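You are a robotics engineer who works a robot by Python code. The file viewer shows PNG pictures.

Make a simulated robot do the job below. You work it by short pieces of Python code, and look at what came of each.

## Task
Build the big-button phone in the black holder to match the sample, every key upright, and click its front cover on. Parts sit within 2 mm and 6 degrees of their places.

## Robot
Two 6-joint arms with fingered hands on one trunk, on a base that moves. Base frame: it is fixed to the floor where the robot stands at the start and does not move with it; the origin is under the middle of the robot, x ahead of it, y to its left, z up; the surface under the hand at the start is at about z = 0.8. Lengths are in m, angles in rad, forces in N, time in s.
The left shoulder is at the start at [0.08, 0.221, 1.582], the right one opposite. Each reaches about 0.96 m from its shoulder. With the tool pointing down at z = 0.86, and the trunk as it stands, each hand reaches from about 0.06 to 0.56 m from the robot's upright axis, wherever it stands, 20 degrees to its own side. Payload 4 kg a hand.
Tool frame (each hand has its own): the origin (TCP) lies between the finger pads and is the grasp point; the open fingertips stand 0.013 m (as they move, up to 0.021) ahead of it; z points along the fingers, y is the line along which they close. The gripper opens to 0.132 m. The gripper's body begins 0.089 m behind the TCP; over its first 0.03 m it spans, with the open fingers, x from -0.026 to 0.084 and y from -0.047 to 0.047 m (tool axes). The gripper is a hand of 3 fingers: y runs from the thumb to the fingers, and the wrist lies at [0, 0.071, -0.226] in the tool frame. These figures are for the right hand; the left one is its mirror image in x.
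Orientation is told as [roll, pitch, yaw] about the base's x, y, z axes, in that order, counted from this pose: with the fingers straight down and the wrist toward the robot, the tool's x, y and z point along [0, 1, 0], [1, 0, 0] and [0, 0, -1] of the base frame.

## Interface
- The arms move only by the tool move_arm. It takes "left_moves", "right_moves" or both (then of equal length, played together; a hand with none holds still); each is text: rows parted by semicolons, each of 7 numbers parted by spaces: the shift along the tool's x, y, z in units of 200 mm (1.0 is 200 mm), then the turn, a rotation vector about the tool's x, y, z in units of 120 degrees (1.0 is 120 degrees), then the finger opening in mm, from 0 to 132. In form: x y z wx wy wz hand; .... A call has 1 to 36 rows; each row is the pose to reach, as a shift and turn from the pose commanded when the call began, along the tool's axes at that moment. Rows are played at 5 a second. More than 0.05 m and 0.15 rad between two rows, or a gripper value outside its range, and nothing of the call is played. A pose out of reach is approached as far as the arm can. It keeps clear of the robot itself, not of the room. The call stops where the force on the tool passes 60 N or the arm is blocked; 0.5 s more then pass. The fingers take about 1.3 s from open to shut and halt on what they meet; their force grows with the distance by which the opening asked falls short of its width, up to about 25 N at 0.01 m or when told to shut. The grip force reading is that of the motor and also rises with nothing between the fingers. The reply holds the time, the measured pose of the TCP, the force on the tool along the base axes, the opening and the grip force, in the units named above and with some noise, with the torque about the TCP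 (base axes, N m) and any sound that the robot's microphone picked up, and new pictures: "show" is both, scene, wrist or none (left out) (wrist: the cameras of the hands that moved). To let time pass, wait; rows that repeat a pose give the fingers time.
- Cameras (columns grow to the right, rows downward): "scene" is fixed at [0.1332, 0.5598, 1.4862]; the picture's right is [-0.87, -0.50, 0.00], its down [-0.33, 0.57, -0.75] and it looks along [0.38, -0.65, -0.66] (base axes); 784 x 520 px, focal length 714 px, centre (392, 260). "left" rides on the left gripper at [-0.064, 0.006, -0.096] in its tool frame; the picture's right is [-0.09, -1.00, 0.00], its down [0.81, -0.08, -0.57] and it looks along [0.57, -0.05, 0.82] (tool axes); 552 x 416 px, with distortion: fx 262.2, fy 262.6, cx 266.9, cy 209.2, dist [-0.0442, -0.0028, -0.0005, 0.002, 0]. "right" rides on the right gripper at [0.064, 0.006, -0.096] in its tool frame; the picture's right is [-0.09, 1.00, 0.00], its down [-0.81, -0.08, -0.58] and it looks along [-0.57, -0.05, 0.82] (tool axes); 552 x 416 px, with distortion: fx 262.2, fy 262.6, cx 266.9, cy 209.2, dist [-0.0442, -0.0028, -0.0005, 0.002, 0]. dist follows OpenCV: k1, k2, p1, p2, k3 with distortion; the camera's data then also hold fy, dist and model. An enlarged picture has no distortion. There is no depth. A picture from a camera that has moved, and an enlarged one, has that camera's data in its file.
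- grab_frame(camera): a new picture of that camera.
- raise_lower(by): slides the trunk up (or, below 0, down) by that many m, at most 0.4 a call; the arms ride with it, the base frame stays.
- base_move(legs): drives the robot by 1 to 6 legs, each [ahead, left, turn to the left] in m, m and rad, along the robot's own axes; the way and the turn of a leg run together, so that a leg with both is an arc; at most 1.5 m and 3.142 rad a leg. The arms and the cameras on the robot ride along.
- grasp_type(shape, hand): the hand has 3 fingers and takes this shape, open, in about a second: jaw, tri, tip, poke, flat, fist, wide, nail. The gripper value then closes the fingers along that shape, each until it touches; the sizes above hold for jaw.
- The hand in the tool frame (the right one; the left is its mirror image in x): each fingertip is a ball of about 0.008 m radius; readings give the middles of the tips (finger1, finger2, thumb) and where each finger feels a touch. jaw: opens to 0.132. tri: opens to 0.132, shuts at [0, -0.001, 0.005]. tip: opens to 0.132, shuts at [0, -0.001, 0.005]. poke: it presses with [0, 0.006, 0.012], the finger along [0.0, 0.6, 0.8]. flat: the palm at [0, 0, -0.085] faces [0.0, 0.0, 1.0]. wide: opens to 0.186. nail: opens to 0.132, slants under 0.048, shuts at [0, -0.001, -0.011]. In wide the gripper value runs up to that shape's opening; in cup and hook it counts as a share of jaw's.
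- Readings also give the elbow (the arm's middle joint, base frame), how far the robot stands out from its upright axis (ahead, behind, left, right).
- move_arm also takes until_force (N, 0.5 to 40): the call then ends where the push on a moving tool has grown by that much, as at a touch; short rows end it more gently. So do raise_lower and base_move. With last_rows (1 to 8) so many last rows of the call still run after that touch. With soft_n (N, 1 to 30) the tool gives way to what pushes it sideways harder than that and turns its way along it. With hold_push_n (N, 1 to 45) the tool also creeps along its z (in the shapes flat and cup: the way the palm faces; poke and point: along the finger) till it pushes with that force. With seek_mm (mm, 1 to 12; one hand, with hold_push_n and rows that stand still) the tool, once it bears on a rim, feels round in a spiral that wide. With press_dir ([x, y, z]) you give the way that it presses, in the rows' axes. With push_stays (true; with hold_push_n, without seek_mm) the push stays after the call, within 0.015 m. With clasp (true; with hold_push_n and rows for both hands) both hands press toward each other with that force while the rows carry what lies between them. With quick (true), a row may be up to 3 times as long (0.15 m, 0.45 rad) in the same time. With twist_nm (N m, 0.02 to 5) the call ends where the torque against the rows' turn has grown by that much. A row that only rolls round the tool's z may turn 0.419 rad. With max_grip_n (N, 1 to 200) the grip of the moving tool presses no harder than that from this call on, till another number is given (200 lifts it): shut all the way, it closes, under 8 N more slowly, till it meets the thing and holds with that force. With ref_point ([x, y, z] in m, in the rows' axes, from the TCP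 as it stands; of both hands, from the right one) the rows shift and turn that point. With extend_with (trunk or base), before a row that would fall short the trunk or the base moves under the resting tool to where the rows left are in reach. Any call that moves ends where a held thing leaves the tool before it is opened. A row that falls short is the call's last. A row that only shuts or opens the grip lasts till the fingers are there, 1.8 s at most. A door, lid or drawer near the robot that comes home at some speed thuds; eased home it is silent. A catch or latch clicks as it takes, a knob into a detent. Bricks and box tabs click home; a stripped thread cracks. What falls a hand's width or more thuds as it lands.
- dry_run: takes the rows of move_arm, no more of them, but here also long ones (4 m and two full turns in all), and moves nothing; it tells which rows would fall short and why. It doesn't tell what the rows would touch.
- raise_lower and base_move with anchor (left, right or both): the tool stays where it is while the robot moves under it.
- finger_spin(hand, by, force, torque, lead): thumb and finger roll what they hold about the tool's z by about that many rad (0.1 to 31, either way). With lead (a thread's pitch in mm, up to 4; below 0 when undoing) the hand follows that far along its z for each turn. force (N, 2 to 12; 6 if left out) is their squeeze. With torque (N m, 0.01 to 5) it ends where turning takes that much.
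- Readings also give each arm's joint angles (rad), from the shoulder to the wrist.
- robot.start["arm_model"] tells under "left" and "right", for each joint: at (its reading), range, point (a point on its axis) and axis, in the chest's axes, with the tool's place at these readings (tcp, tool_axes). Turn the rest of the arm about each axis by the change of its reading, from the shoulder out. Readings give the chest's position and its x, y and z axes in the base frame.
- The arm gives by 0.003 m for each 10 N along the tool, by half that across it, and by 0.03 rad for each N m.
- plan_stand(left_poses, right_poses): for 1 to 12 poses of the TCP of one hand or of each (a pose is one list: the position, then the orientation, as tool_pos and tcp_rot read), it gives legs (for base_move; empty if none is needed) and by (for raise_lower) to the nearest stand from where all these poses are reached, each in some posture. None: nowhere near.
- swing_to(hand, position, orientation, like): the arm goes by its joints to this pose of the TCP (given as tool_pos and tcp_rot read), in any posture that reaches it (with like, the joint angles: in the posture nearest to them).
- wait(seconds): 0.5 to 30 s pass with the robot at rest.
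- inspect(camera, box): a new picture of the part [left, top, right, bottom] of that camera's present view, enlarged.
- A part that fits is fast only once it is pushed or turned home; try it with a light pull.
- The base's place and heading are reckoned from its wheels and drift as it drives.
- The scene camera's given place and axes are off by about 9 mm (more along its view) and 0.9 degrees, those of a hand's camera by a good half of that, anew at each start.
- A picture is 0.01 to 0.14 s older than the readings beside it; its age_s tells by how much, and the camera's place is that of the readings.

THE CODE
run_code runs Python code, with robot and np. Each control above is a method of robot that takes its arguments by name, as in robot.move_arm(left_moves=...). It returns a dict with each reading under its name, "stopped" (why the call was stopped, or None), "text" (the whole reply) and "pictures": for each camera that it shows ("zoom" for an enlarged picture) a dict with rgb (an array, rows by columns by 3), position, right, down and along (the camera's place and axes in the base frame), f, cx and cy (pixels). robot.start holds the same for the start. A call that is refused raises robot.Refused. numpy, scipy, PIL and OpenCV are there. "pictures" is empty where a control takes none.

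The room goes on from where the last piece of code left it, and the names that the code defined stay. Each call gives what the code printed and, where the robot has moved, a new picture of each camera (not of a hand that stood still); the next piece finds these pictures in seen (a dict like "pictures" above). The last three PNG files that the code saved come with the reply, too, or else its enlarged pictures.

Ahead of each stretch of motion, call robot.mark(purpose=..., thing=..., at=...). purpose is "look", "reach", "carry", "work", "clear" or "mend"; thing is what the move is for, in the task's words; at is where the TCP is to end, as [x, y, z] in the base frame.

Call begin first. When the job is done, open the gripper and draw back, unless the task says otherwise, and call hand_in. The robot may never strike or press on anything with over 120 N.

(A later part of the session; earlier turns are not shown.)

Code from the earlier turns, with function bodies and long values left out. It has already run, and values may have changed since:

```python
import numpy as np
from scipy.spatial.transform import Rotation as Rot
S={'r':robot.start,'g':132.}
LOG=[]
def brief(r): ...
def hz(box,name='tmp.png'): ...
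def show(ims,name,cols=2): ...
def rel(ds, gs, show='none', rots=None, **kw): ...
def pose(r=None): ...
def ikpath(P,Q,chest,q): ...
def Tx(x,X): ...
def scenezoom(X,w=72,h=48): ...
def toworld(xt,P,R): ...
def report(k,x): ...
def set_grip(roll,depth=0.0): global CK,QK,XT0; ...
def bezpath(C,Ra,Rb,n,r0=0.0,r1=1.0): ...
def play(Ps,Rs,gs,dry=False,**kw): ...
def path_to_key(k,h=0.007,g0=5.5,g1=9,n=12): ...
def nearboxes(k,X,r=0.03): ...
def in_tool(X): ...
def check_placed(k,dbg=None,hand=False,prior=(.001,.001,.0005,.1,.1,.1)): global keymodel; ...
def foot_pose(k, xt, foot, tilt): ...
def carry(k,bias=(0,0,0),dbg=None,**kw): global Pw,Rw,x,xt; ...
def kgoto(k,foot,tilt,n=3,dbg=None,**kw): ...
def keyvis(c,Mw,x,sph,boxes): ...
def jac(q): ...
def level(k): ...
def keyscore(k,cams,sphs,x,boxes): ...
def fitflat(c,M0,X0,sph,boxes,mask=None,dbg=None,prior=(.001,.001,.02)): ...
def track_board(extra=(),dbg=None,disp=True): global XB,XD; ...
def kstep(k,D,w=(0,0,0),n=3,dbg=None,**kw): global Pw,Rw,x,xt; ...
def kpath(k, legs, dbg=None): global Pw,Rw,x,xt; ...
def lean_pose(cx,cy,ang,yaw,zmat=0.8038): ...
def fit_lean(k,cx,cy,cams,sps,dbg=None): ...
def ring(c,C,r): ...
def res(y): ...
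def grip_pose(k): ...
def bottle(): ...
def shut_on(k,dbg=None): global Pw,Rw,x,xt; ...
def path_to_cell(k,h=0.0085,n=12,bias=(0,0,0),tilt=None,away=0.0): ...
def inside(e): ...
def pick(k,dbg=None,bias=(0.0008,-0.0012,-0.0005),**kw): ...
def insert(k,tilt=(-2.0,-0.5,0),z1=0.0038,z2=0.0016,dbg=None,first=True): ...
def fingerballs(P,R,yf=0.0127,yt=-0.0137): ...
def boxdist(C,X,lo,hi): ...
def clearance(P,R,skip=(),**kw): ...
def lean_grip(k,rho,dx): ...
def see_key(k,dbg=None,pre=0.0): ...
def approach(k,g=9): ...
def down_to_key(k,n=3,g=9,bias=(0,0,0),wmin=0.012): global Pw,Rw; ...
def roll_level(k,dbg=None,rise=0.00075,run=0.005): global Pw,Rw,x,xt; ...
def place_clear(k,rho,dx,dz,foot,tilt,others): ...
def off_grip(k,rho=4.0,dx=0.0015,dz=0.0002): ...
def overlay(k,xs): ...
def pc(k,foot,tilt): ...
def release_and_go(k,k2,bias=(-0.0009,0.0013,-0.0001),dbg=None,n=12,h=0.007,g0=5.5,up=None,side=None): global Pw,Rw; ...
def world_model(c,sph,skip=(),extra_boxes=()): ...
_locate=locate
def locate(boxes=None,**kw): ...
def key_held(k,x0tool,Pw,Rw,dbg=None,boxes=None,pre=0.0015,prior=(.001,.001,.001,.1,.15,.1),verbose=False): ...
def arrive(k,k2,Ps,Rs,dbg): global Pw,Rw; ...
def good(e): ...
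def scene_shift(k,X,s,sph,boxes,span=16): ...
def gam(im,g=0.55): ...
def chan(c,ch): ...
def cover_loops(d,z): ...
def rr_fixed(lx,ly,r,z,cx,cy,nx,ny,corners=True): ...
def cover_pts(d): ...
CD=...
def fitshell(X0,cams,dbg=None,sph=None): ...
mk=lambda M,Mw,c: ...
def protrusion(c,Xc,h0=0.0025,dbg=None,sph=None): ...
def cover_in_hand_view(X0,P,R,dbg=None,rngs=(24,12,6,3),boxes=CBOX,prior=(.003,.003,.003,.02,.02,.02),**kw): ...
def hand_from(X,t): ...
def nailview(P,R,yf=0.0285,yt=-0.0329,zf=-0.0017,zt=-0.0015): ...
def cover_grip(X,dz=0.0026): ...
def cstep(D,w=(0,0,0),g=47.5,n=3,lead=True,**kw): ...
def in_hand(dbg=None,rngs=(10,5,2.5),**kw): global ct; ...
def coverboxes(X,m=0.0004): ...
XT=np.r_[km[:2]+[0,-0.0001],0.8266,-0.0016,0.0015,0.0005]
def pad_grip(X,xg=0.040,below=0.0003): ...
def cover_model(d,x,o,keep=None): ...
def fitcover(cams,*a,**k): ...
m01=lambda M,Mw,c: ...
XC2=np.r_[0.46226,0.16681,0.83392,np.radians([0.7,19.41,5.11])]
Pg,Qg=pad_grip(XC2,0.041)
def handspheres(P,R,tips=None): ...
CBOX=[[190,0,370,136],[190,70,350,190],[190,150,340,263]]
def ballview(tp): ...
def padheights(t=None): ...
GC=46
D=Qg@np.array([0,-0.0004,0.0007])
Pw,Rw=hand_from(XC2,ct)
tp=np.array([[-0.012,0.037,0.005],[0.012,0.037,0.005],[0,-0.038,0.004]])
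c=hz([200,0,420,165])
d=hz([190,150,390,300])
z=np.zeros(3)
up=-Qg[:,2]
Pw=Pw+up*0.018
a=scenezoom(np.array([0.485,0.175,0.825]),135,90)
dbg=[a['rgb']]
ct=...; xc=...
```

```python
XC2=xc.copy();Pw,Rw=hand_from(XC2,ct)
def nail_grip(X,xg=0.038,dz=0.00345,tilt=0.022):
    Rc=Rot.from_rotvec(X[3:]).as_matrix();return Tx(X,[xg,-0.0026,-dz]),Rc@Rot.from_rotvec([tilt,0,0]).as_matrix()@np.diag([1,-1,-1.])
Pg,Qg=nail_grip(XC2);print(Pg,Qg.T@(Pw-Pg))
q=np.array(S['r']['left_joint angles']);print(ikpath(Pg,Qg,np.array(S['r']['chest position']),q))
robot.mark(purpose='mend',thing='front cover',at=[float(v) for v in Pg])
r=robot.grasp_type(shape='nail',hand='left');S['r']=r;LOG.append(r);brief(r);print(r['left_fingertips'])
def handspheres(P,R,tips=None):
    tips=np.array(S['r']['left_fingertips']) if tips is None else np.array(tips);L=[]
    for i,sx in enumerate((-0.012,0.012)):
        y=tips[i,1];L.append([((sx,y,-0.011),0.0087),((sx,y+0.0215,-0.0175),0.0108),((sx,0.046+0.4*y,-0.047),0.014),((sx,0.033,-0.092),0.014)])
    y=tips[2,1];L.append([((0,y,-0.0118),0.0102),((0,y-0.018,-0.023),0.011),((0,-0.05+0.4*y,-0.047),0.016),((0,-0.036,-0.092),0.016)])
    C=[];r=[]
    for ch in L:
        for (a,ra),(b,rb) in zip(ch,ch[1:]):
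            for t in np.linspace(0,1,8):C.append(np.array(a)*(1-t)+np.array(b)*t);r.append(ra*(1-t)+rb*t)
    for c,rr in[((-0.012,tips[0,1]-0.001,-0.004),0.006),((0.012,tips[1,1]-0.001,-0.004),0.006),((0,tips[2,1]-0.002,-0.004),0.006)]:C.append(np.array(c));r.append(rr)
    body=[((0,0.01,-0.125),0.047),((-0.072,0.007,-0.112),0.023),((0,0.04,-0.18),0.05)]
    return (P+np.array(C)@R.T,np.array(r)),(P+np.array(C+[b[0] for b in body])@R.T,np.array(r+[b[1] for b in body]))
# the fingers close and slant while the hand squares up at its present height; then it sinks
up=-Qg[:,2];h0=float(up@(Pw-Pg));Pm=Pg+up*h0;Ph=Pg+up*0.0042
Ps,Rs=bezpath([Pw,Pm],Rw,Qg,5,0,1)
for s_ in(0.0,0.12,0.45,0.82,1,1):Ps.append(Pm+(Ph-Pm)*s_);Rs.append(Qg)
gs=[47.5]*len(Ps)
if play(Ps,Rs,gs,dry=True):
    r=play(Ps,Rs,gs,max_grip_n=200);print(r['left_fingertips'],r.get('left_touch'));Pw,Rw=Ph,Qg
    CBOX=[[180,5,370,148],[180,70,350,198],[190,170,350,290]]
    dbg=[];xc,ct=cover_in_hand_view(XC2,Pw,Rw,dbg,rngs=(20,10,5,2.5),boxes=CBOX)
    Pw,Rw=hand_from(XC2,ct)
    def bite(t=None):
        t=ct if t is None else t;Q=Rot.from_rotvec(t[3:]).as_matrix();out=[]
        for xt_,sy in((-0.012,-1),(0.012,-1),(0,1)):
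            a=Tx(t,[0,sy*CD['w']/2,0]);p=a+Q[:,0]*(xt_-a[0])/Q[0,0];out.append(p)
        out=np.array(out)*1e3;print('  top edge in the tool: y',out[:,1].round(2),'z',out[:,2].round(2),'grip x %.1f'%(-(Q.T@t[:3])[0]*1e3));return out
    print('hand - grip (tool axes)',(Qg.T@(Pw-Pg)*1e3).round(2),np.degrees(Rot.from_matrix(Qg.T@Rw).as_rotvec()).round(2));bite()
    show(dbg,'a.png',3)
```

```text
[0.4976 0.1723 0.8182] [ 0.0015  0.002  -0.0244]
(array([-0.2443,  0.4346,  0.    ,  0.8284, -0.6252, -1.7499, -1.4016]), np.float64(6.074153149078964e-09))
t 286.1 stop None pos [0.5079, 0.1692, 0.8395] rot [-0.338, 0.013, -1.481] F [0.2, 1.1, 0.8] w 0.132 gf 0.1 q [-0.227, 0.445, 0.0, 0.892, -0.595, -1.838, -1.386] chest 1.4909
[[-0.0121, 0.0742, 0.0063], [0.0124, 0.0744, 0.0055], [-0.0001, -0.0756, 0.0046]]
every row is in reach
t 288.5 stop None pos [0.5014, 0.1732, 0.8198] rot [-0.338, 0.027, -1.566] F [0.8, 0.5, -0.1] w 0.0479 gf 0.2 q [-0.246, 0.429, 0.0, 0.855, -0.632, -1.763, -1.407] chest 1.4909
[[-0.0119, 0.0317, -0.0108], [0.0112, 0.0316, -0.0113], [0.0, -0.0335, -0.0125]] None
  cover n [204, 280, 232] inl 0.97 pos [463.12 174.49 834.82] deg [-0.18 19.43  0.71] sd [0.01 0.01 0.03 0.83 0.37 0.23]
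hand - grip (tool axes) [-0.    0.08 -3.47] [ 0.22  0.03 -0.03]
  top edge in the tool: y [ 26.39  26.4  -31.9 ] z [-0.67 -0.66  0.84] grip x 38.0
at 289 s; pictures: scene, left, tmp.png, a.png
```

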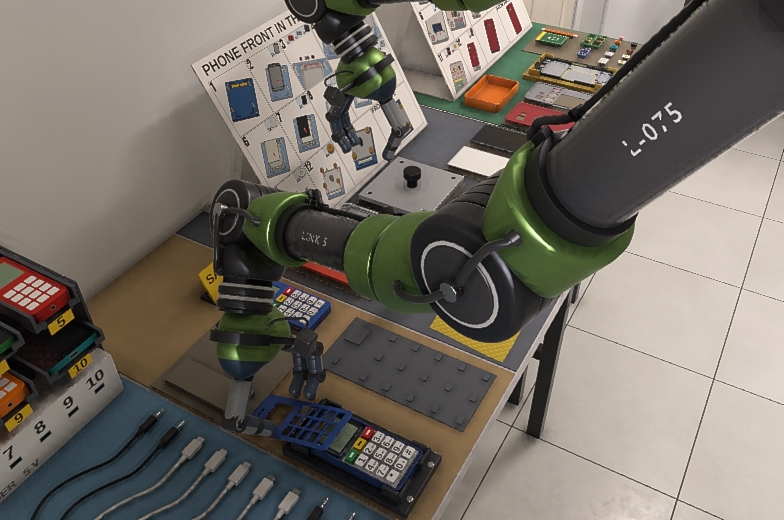

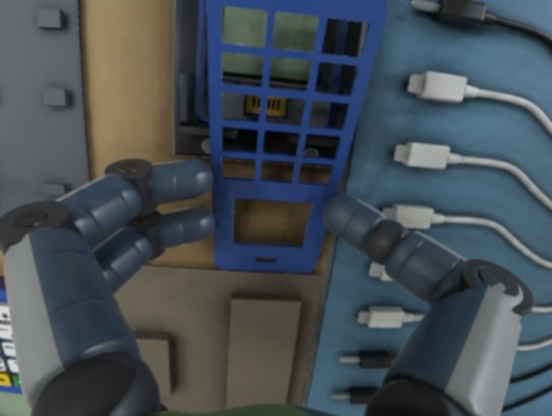

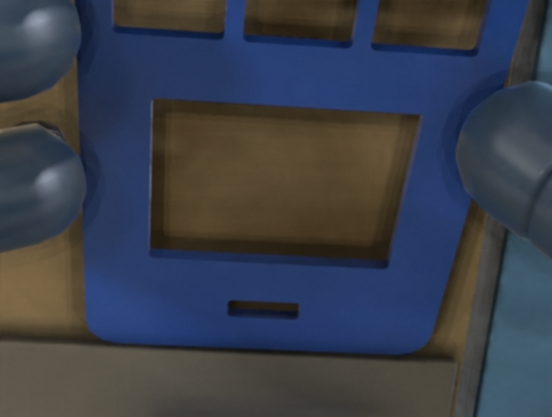

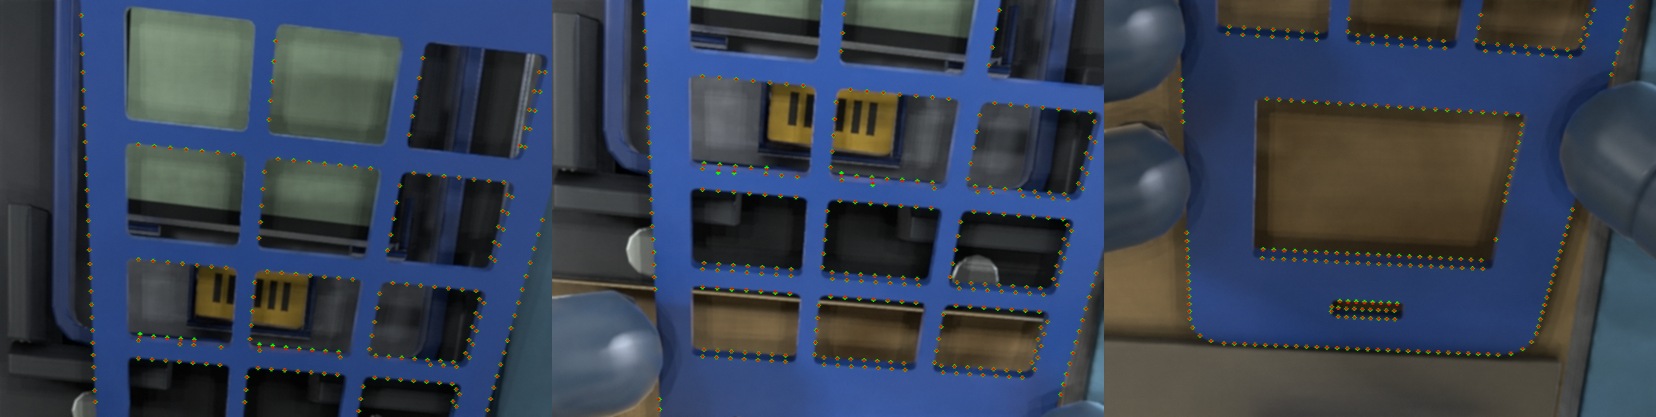

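```python
D=Rw@np.array([0,-0.0001,0.0036])
r=cstep(D,n=3)
dbg=[];xc,ct=cover_in_hand_view(XC2,Pw+D,Rw,dbg,rngs=(12,6,2.5),boxes=CBOX)
Pw,Rw=hand_from(XC2,ct);bite()
def closeups():
    s=scenezoom(Tx(toworld(ct,Pw,Rw),[0.03,0,0]),135,90);xs_,_=fitcover([s],toworld(ct,Pw,Rw),CD,idx=(0,1),sph=[handspheres(Pw,Rw)[1]],rngs=(8,4,2.5));P,R=hand_from(xs_,ct)
    return [gam(scenezoom(P+R@np.array(c0),42,28)['rgb'],0.55) for c0 in([0,0.028,-0.004],[0,-0.033,-0.005])]
show(closeups(),'a.png',2)
```

```text
t 289.4 stop None pos [0.5005, 0.1727, 0.8165] rot [-0.338, 0.027, -1.566] F [-0.4, -0.5, 0.2] w 0.0476 gf 0.1 q [-0.248, 0.429, 0.0, 0.845, -0.628, -1.754, -1.4] chest 1.4909
  tips [[-0.0119, 0.0317, -0.0108], [0.0112, 0.0316, -0.0113], [0.0, -0.0335, -0.0125]] touch None []
  cover n [193, 269, 243] inl 0.97 pos [463.11 175.14 833.86] deg [ 0.08 19.43  0.73] sd [0.01 0.01 0.03 0.79 0.37 0.22]
  top edge in the tool: y [ 25.75  25.75 -32.54] z [-4.06 -4.03 -2.57] grip x 37.7
  cover n [783] inl 0.99 pos [463.7  176.46 834.12] deg [ 0.04 19.39  0.7 ] sd [0.01 0.01]
at 289 s; pictures: scene, left, tmp.png, a.png
```

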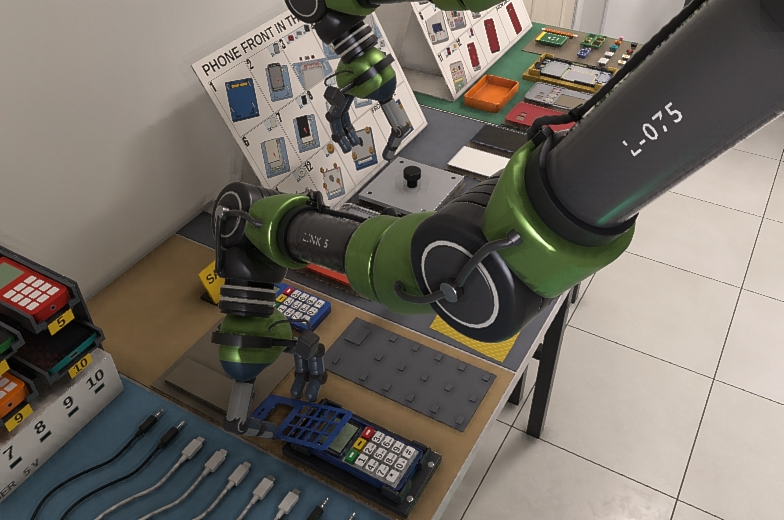

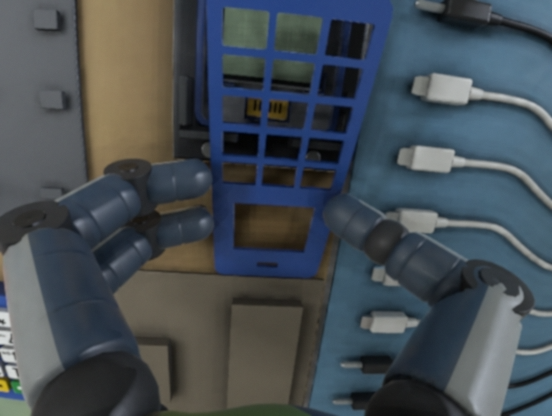

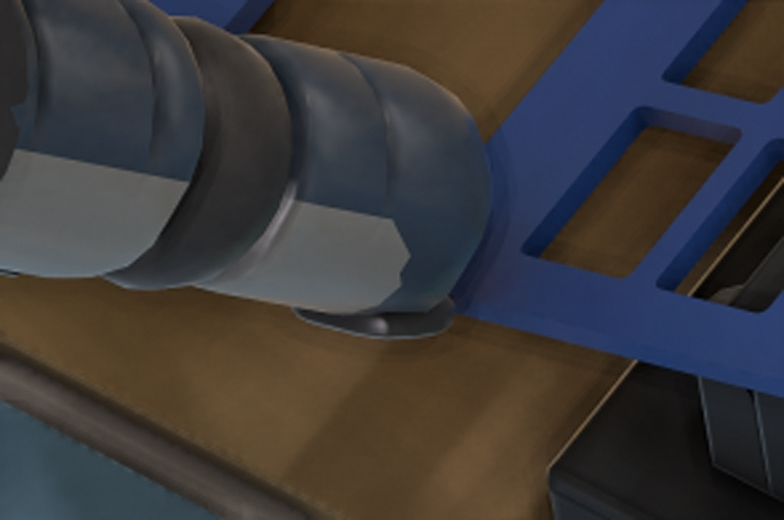

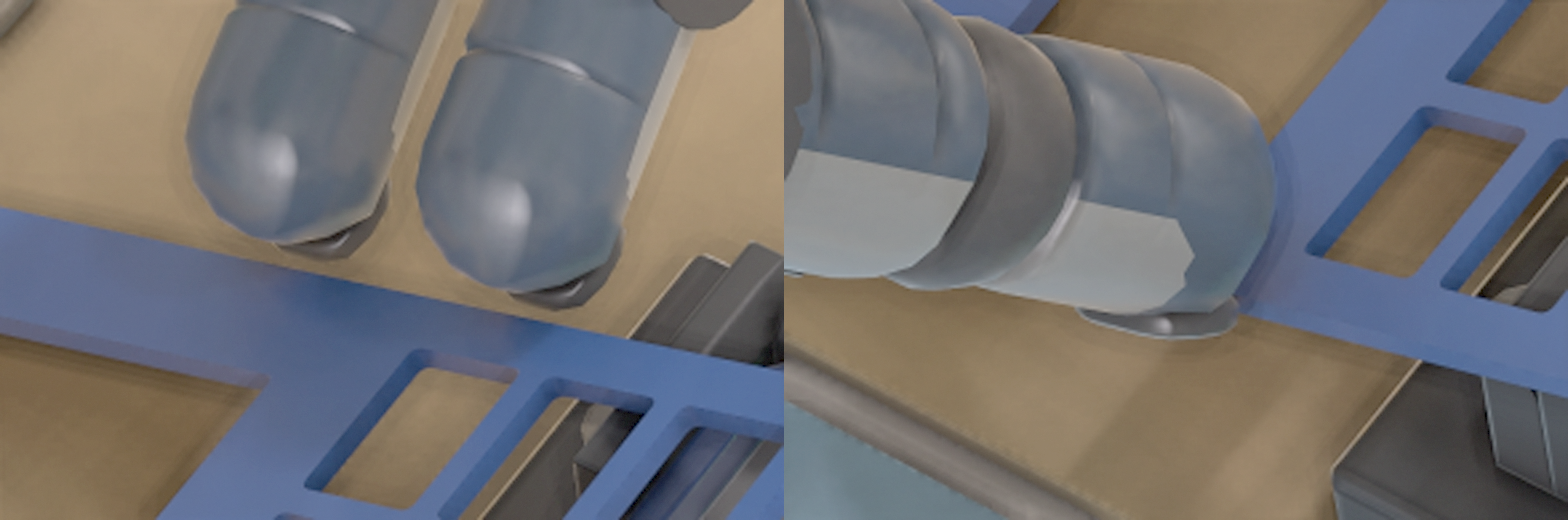

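```python
GC=36
r=rel([(0,0,0)],[GC],max_grip_n=2.5)
dbg=[];xc,ct=cover_in_hand_view(toworld(ct,Pw,Rw),Pw,Rw,dbg,rngs=(14,6,2.5),boxes=CBOX);bite();ct0=ct.copy()
show(closeups(),'a.png',2)
```

```text
t 290.3 stop None pos [0.5006, 0.1728, 0.8167] rot [-0.338, 0.027, -1.566] F [0.2, 0.6, 0.0] w 0.0446 gf 2.4 q [-0.248, 0.429, 0.0, 0.846, -0.628, -1.756, -1.401] chest 1.4909
  tips [[-0.0116, 0.0317, -0.0107], [0.0118, 0.0311, -0.0112], [0.0004, -0.0305, -0.0125]] touch [[-0.0114, 0.0267, -0.0034], [0.0119, 0.0269, -0.0031], [0.0035, -0.0312, -0.0017]] []
  cover n [221, 296, 236] inl 0.97 pos [462.7  173.15 834.03] deg [ 0.38 19.31  0.81] sd [0.01 0.01 0.03 0.77 0.36 0.22]
  top edge in the tool: y [ 26.95  26.88 -31.39] z [-3.81 -3.82 -2.67] grip x 37.8
  cover n [248] inl 0.85 pos [462.2  173.18 834.03] deg [ 0.38 19.31  0.81] sd [0.02 0.02]
at 290 s; pictures: scene, left, tmp.png, a.png
```

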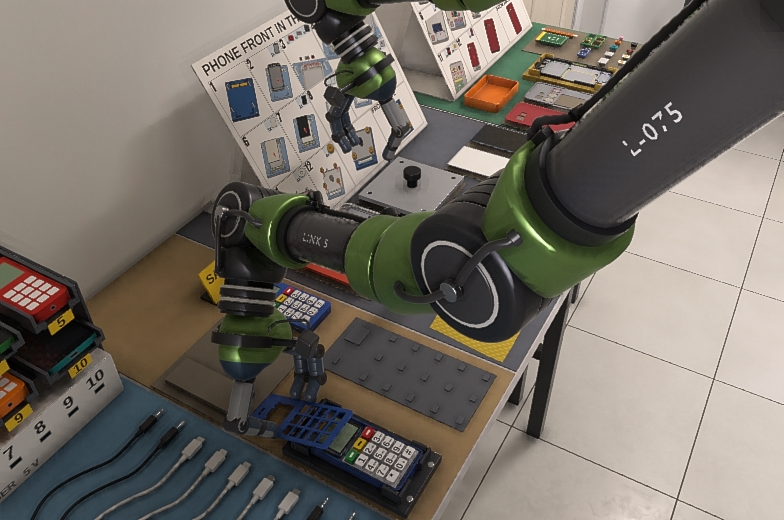

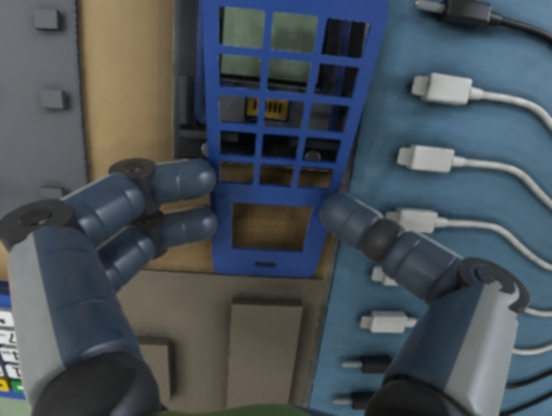

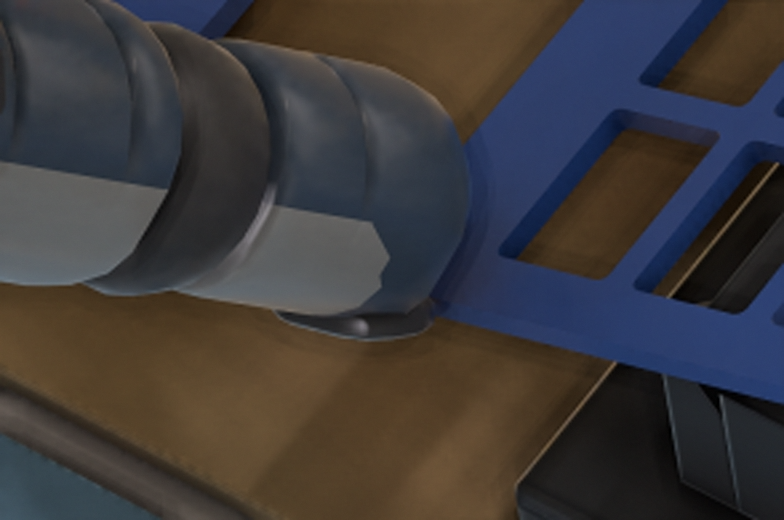

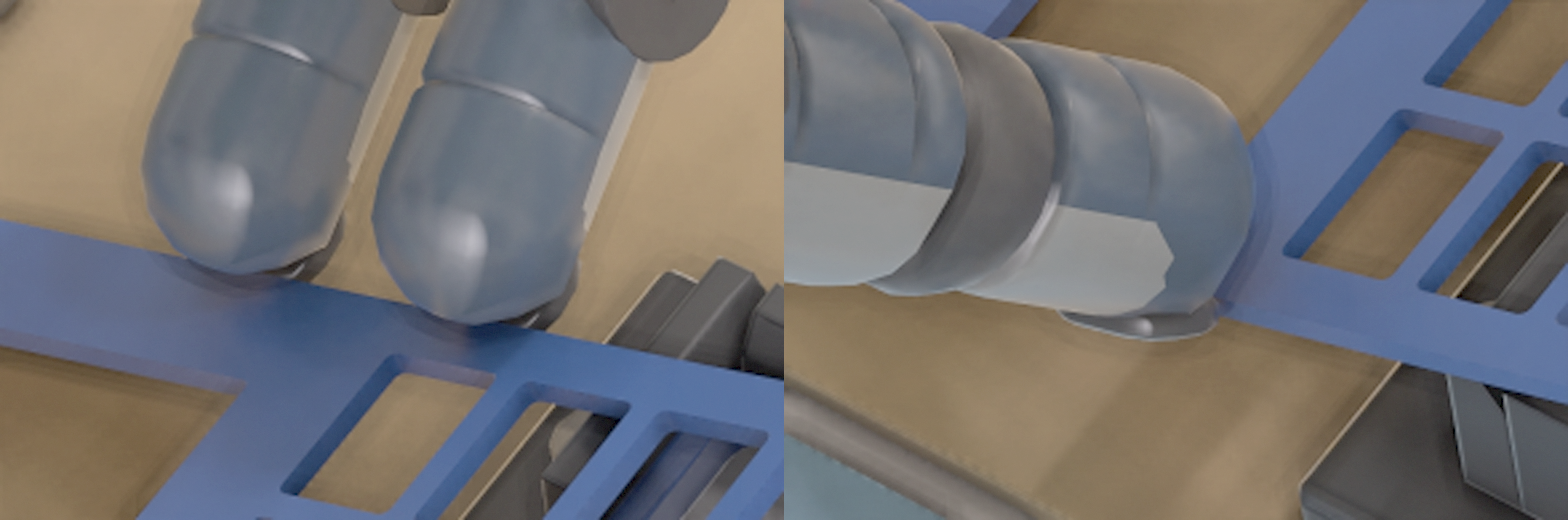

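```python
X0=np.r_[0.4638,0.1753,0.8340,xc[3:]];Pw,Rw=hand_from(X0,ct)
Xh=XT.copy();Xh[2]=0.8365
G0=Tx(X0,[0.038,0,0]);G1=Tx(Xh,[0.038,0,0])
Ra,Rb=Rot.from_rotvec(X0[3:]),Rot.from_rotvec(Xh[3:]);wv=(Rb*Ra.inv()).as_rotvec()
sm_=lambda v:0.5-0.5*np.cos(np.pi*np.clip(v,0,1))
def cover_at(u):
    R=Rot.from_rotvec(wv*sm_((u-0.04)/0.60))*Ra
    g=G0+np.r_[(G1-G0)[:2]*sm_((u-0.25)/0.75),(G1[2]+0.002-G0[2])*sm_(u/0.6)-0.002*sm_((u-0.7)/0.3)]
    return np.r_[g-R.apply([0.038,0,0]),R.as_rotvec()]
xs_=np.linspace(CD['x0'],CD['x1'],131)
def gap(X):
    B=Tx(X,np.c_[xs_,0*xs_,0*xs_-0.002]);floor=np.where(B[:,0]>0.4765,0.803,np.where(B[:,0]>0.412,0.828,0.8295));return (B[:,2]-floor).min()
US=np.linspace(0,1,15)[1:]
print([round(gap(cover_at(u))*1e3,1) for u in US])
robot.mark(purpose='carry',thing='front cover',at=[float(v) for v in hand_from(XT,ct)[0]])
H_=[hand_from(cover_at(u),ct) for u in US[:4]];Ps=[h[0] for h in H_];Rs=[h[1] for h in H_]
if play(Ps,Rs,[GC]*4,dry=True):
    r=play(Ps,Rs,[GC]*4);print(r.get('left_touch'));Pw,Rw=Ps[-1],Rs[-1]
    dbg=[];xc,ct=cover_in_hand_view(toworld(ct,Pw,Rw),Pw,Rw,dbg,rngs=(10,5,2.5),boxes=CBOX);bite()
```

```text
[np.float64(-0.3), np.float64(1.2), np.float64(2.8), np.float64(4.3), np.float64(5.4), np.float64(6.4), np.float64(7.4), np.float64(7.5), np.float64(7.0), np.float64(7.0), np.float64(6.6), np.float64(5.9), np.float64(5.2), np.float64(5.0)]
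every row is in reach
t 291.7 stop None pos [0.4986, 0.1744, 0.8255] rot [-0.216, 0.02, -1.574] F [1.4, 0.4, -0.1] w 0.0451 gf 3.1 q [-0.258, 0.314, 0.0, 1.068, -0.651, -1.751, -1.389] chest 1.4909
[[-0.0116, 0.0265, -0.003], [0.0129, 0.0277, -0.0035], [0.0027, -0.0307, -0.0017]]
  cover n [219, 295, 245] inl 0.99 pos [462.14 175.39 837.68] deg [-0.04 12.5   0.56] sd [0.01 0.01 0.03 0.73 0.34 0.2 ]
  top edge in the tool: y [ 27.03  26.95 -31.31] z [-4.13 -4.09 -2.71] grip x 37.8
at 292 s; pictures: scene, left, tmp.png
```

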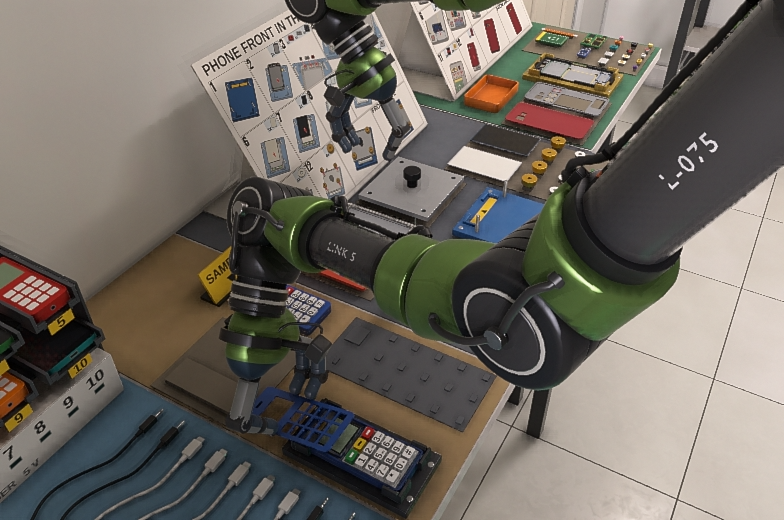

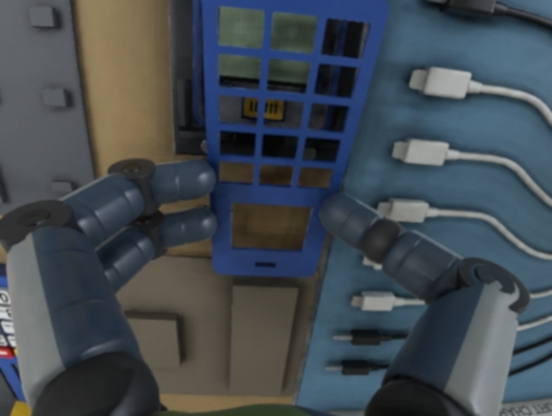

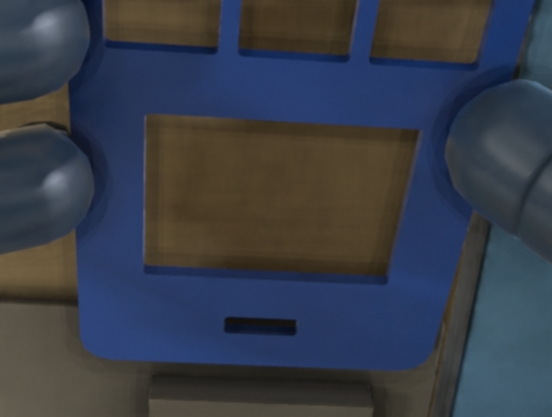

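```python
H_=[hand_from(cover_at(u),ct) for u in list(US[4:])+[1]];Ps=[h[0] for h in H_];Rs=[h[1] for h in H_]
if play(Ps,Rs,[GC]*len(Ps),dry=True):
    r=play(Ps,Rs,[GC]*len(Ps));print(r.get('left_touch'))
    if r['stopped'] is None:
        Pw,Rw=Ps[-1],Rs[-1]
        KBOX=[[210,0,370,120],[205,75,350,184],[200,170,340,275]]
        def over_keys(dbg=None,rngs=(10,5,2.5)):
            global Pw,Rw,ct,xc
            xc,ct=cover_in_hand_view(toworld(ct,Pw,Rw),Pw,Rw,None,rngs=rngs,boxes=CBOX);bite()
            Pw,Rw=_locate(KBOX,extra_boxes=lambda P,R:coverboxes(toworld(ct,P,R)),dbg=dbg)
            xc=toworld(ct,Pw,Rw);print('  cover - seat',((xc-XT)[:3]*1e3).round(2),'deg',np.degrees((xc-XT)[3:]).round(2))
        dbg=[];over_keys(dbg)
        dbg.append(scenezoom(np.array([0.395,0.169,0.83]),135,90)['rgb'])
        show(dbg,'a.png',2)
```

```text
every row is in reach
t 294.8 stop None pos [0.4171, 0.1674, 0.8307] rot [0.001, 0.018, -1.573] F [-0.7, -0.5, -0.3] w 0.0451 gf 2.1 q [-0.368, -0.049, 0.0, 1.559, -0.675, -1.758, -1.251] chest 1.4915
[[-0.012, 0.0262, -0.0028], [0.0122, 0.0268, -0.003], [0.003, -0.0307, -0.002]]
  cover n [202, 288, 241] inl 0.99 pos [379.31 169.28 836.48] deg [-0.04  0.08  0.04] sd [0.01 0.01 0.03 0.73 0.34 0.19]
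  top edge in the tool: y [ 27.05  26.97 -31.29] z [-4.08 -4.04 -2.71] grip x 37.8
  loc n [771, 802, 150] inl 0.82 d [-0.13 -0.57  1.19] [ 0.6  1.6 -4.4] sd [0.   0.01 0.01]
  cover - seat [-0.16 -0.28  8.79] deg [-0.17  0.03 -0.22]
at 295 s; pictures: scene, left, tmp.png, a.png
```

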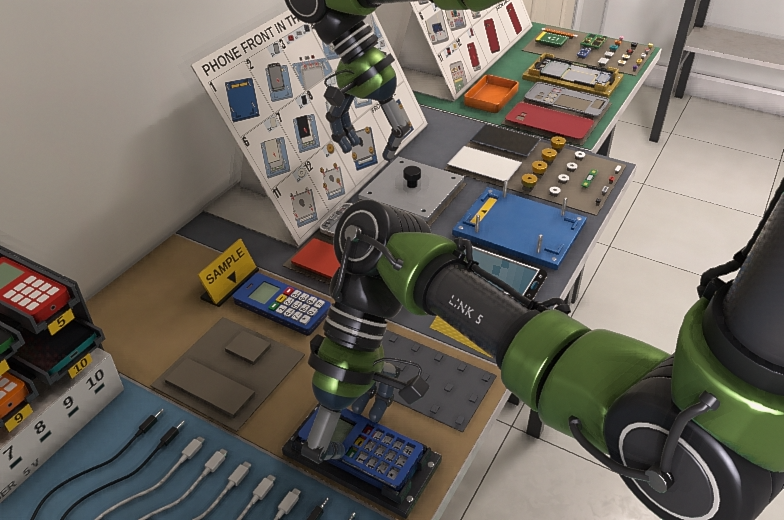

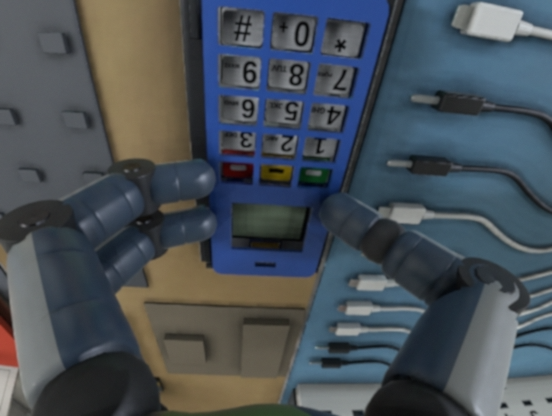

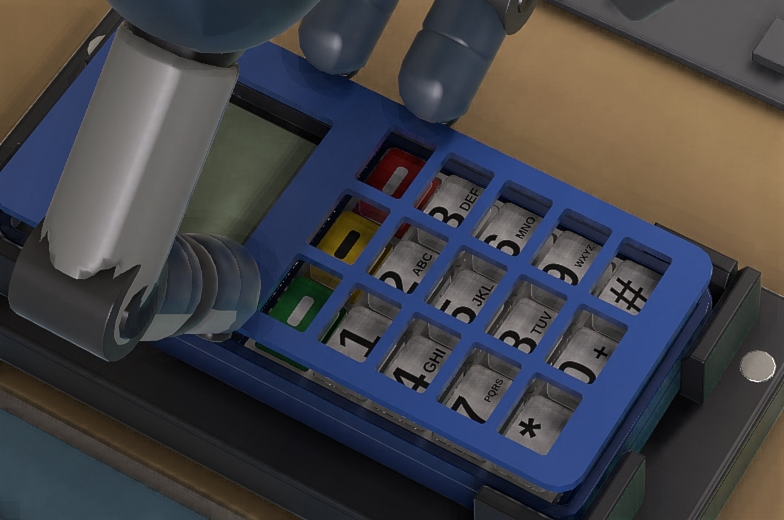

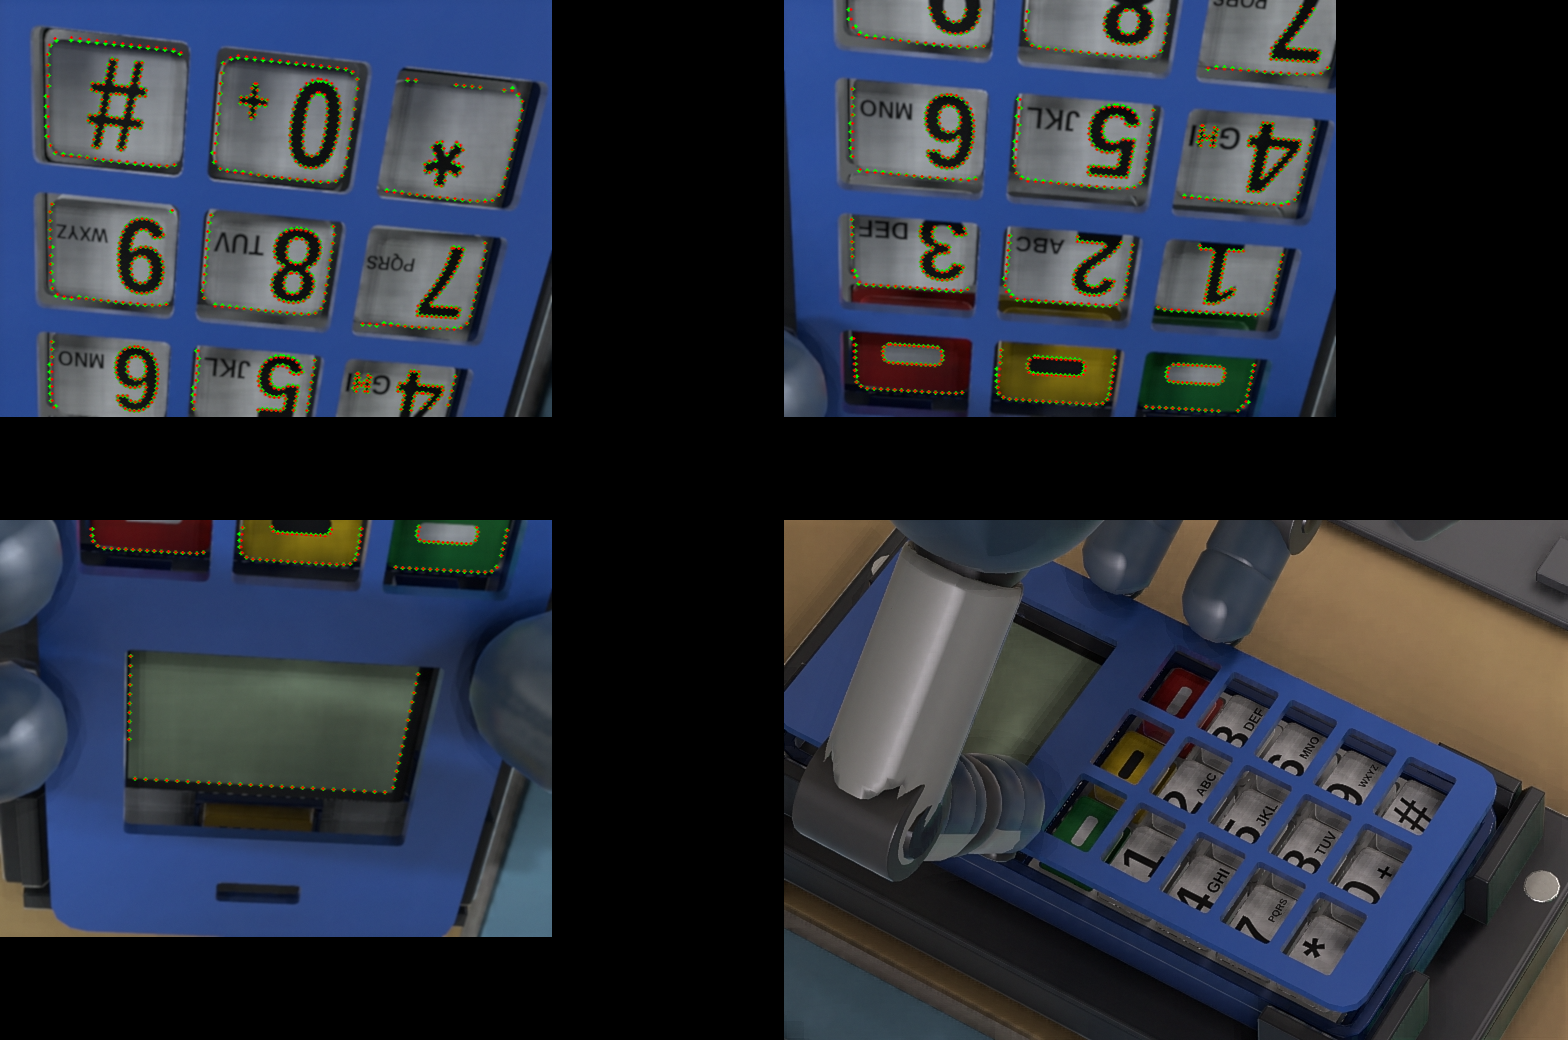

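```python
e=xc-XT;D=np.array([-e[0],-e[1],0.0055-e[2]]);print(D)
r=cstep(D,g=GC,n=3);Pw=Pw+D
dbg=[];over_keys(dbg)
dbg.append(scenezoom(np.array([0.385,0.169,0.83]),120,80)['rgb'])
show(dbg,'a.png',2)
```

```text
[ 0.0002  0.0003 -0.0033]
t 295.6 stop None pos [0.4174, 0.1665, 0.8278] rot [0.001, 0.018, -1.575] F [0.4, 0.6, -0.3] w 0.0451 gf 2.7 q [-0.365, -0.047, 0.0, 1.548, -0.675, -1.749, -1.248] chest 1.4915
  tips [[-0.0116, 0.0317, -0.0107], [0.0118, 0.0311, -0.0112], [0.0004, -0.0305, -0.0125]] touch [[-0.0119, 0.0272, -0.0027], [0.0129, 0.0267, -0.0032], [0.0029, -0.0314, -0.002]] []
  cover n [206, 290, 241] inl 0.99 pos [379.32 169.3  832.09] deg [-0.2   0.12 -0.18] sd [0.01 0.01 0.03 0.72 0.33 0.19]
  top edge in the tool: y [ 27.06  26.98 -31.28] z [-4.04 -4.   -2.73] grip x 37.8
  loc n [687, 756, 166] inl 0.88 d [0.31 1.2  1.19] [ 0.5  0.5 -2.4] sd [0.   0.01 0.01]
  cover - seat [0.57 0.58 5.85] deg [-0.11 -0.03 -0.21]
at 296 s; pictures: scene, tmp.png, a.png
```

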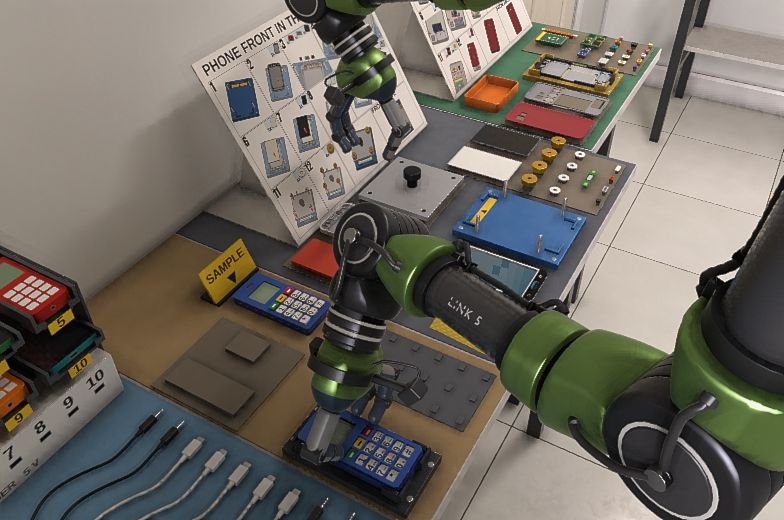

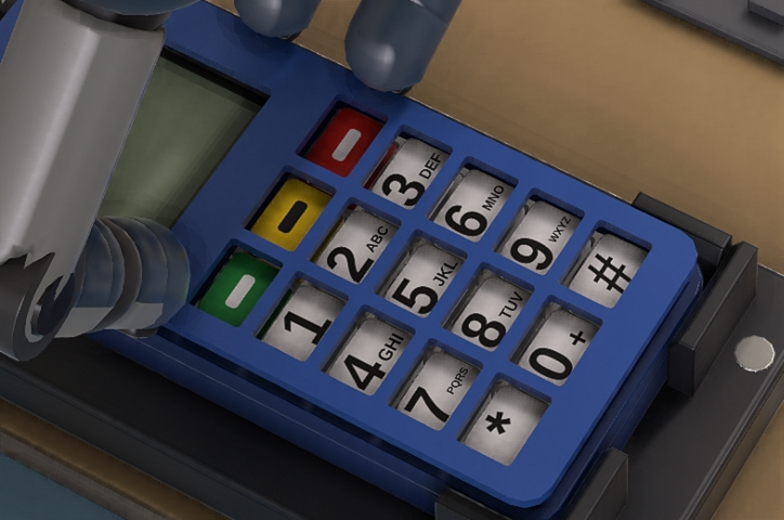

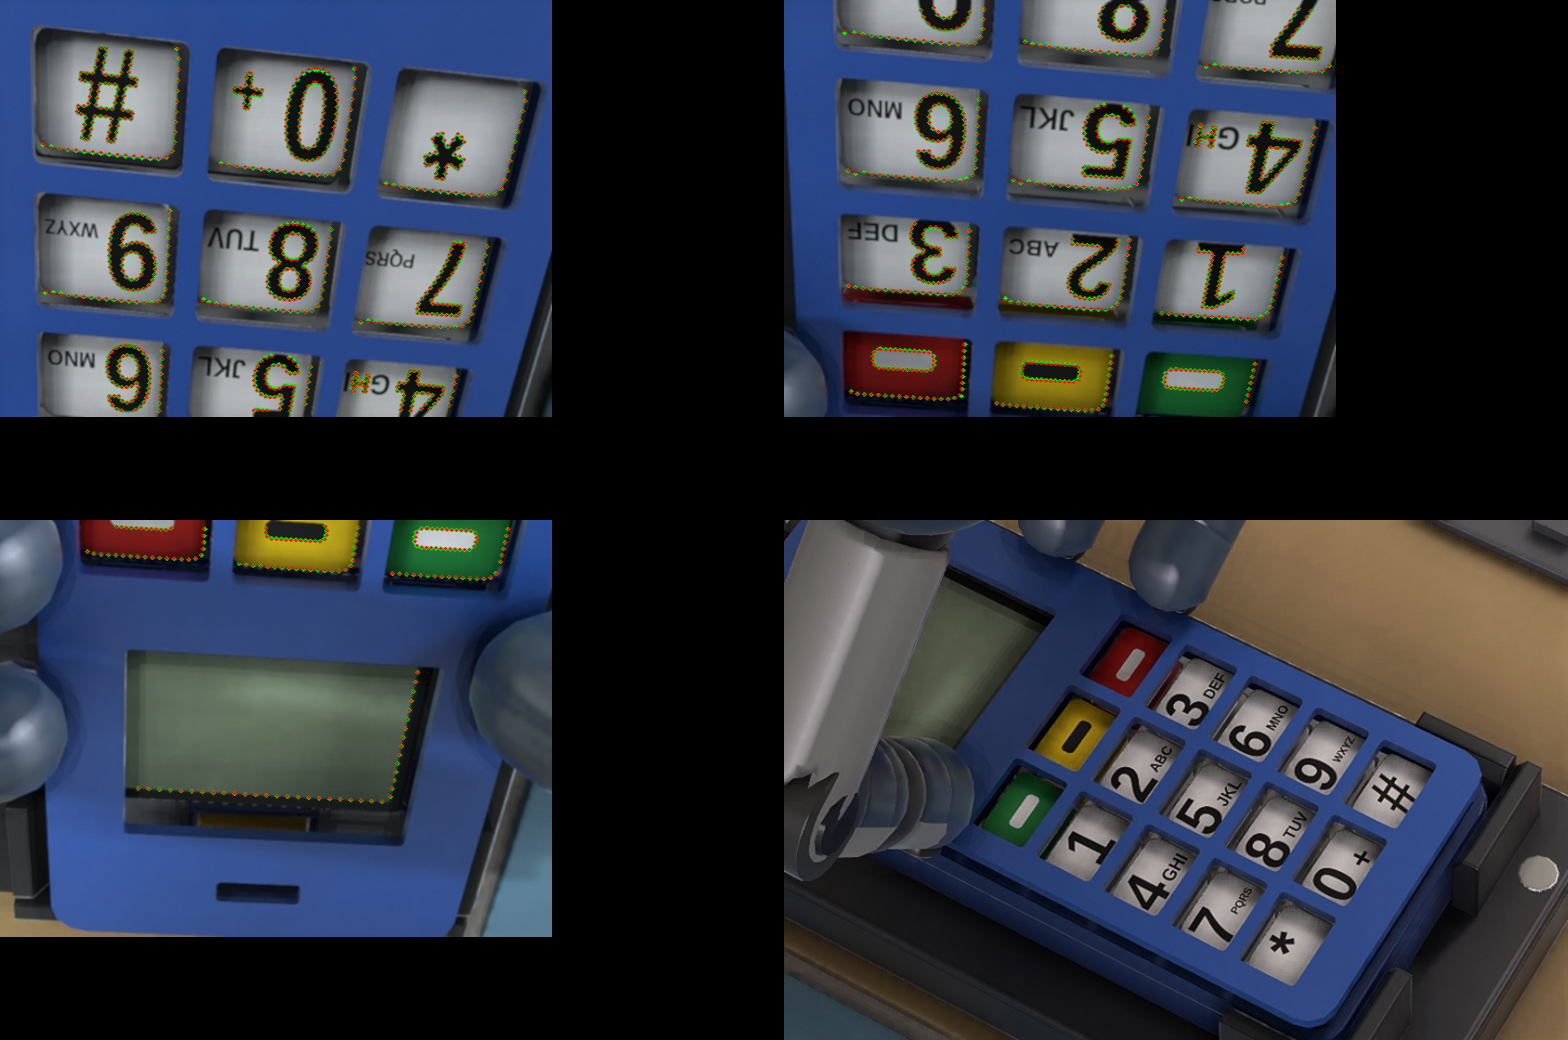

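```python
D=np.array([-0.00038,-0.00038,-0.0018])
r=rel([D*[1,1,0.1],D*[1,1,0.4],D*[1,1,0.8],D,D],[GC]*5);Pw=Pw+D
dbg=[];over_keys(dbg)
dbg.append(scenezoom(np.array([0.385,0.169,0.83]),120,80)['rgb'])
show(dbg,'a.png',2)
```

```text
t 296.7 stop None pos [0.4186, 0.1665, 0.8273] rot [0.001, 0.018, -1.575] F [0.8, -0.2, 0.1] w 0.0451 gf 2.5 q [-0.367, -0.045, 0.0, 1.543, -0.675, -1.747, -1.243] chest 1.4915
  tips [[-0.0116, 0.0317, -0.0107], [0.0118, 0.0311, -0.0112], [0.0004, -0.0305, -0.0125]] touch [[-0.0121, 0.0271, -0.002], [0.0124, 0.0264, -0.0033], [0.0029, -0.0314, -0.0016]] []
  cover n [191, 265, 233] inl 0.97 pos [379.48 169.52 830.72] deg [-0.28  0.12 -0.19] sd [0.01 0.01 0.03 0.77 0.35 0.19]
  top edge in the tool: y [ 27.05  26.97 -31.29] z [-4.13 -4.06 -2.73] grip x 37.9
  loc n [675, 782, 186] inl 0.80 d [-0.97  0.37  0.02] [-1.6 -0.2 -2.7] sd [0.   0.01 0.01]
  cover - seat [ 0.45 -0.21  4.22] deg [-0.31 -0.01 -0.24]
at 297 s; pictures: scene, tmp.png, a.png
```

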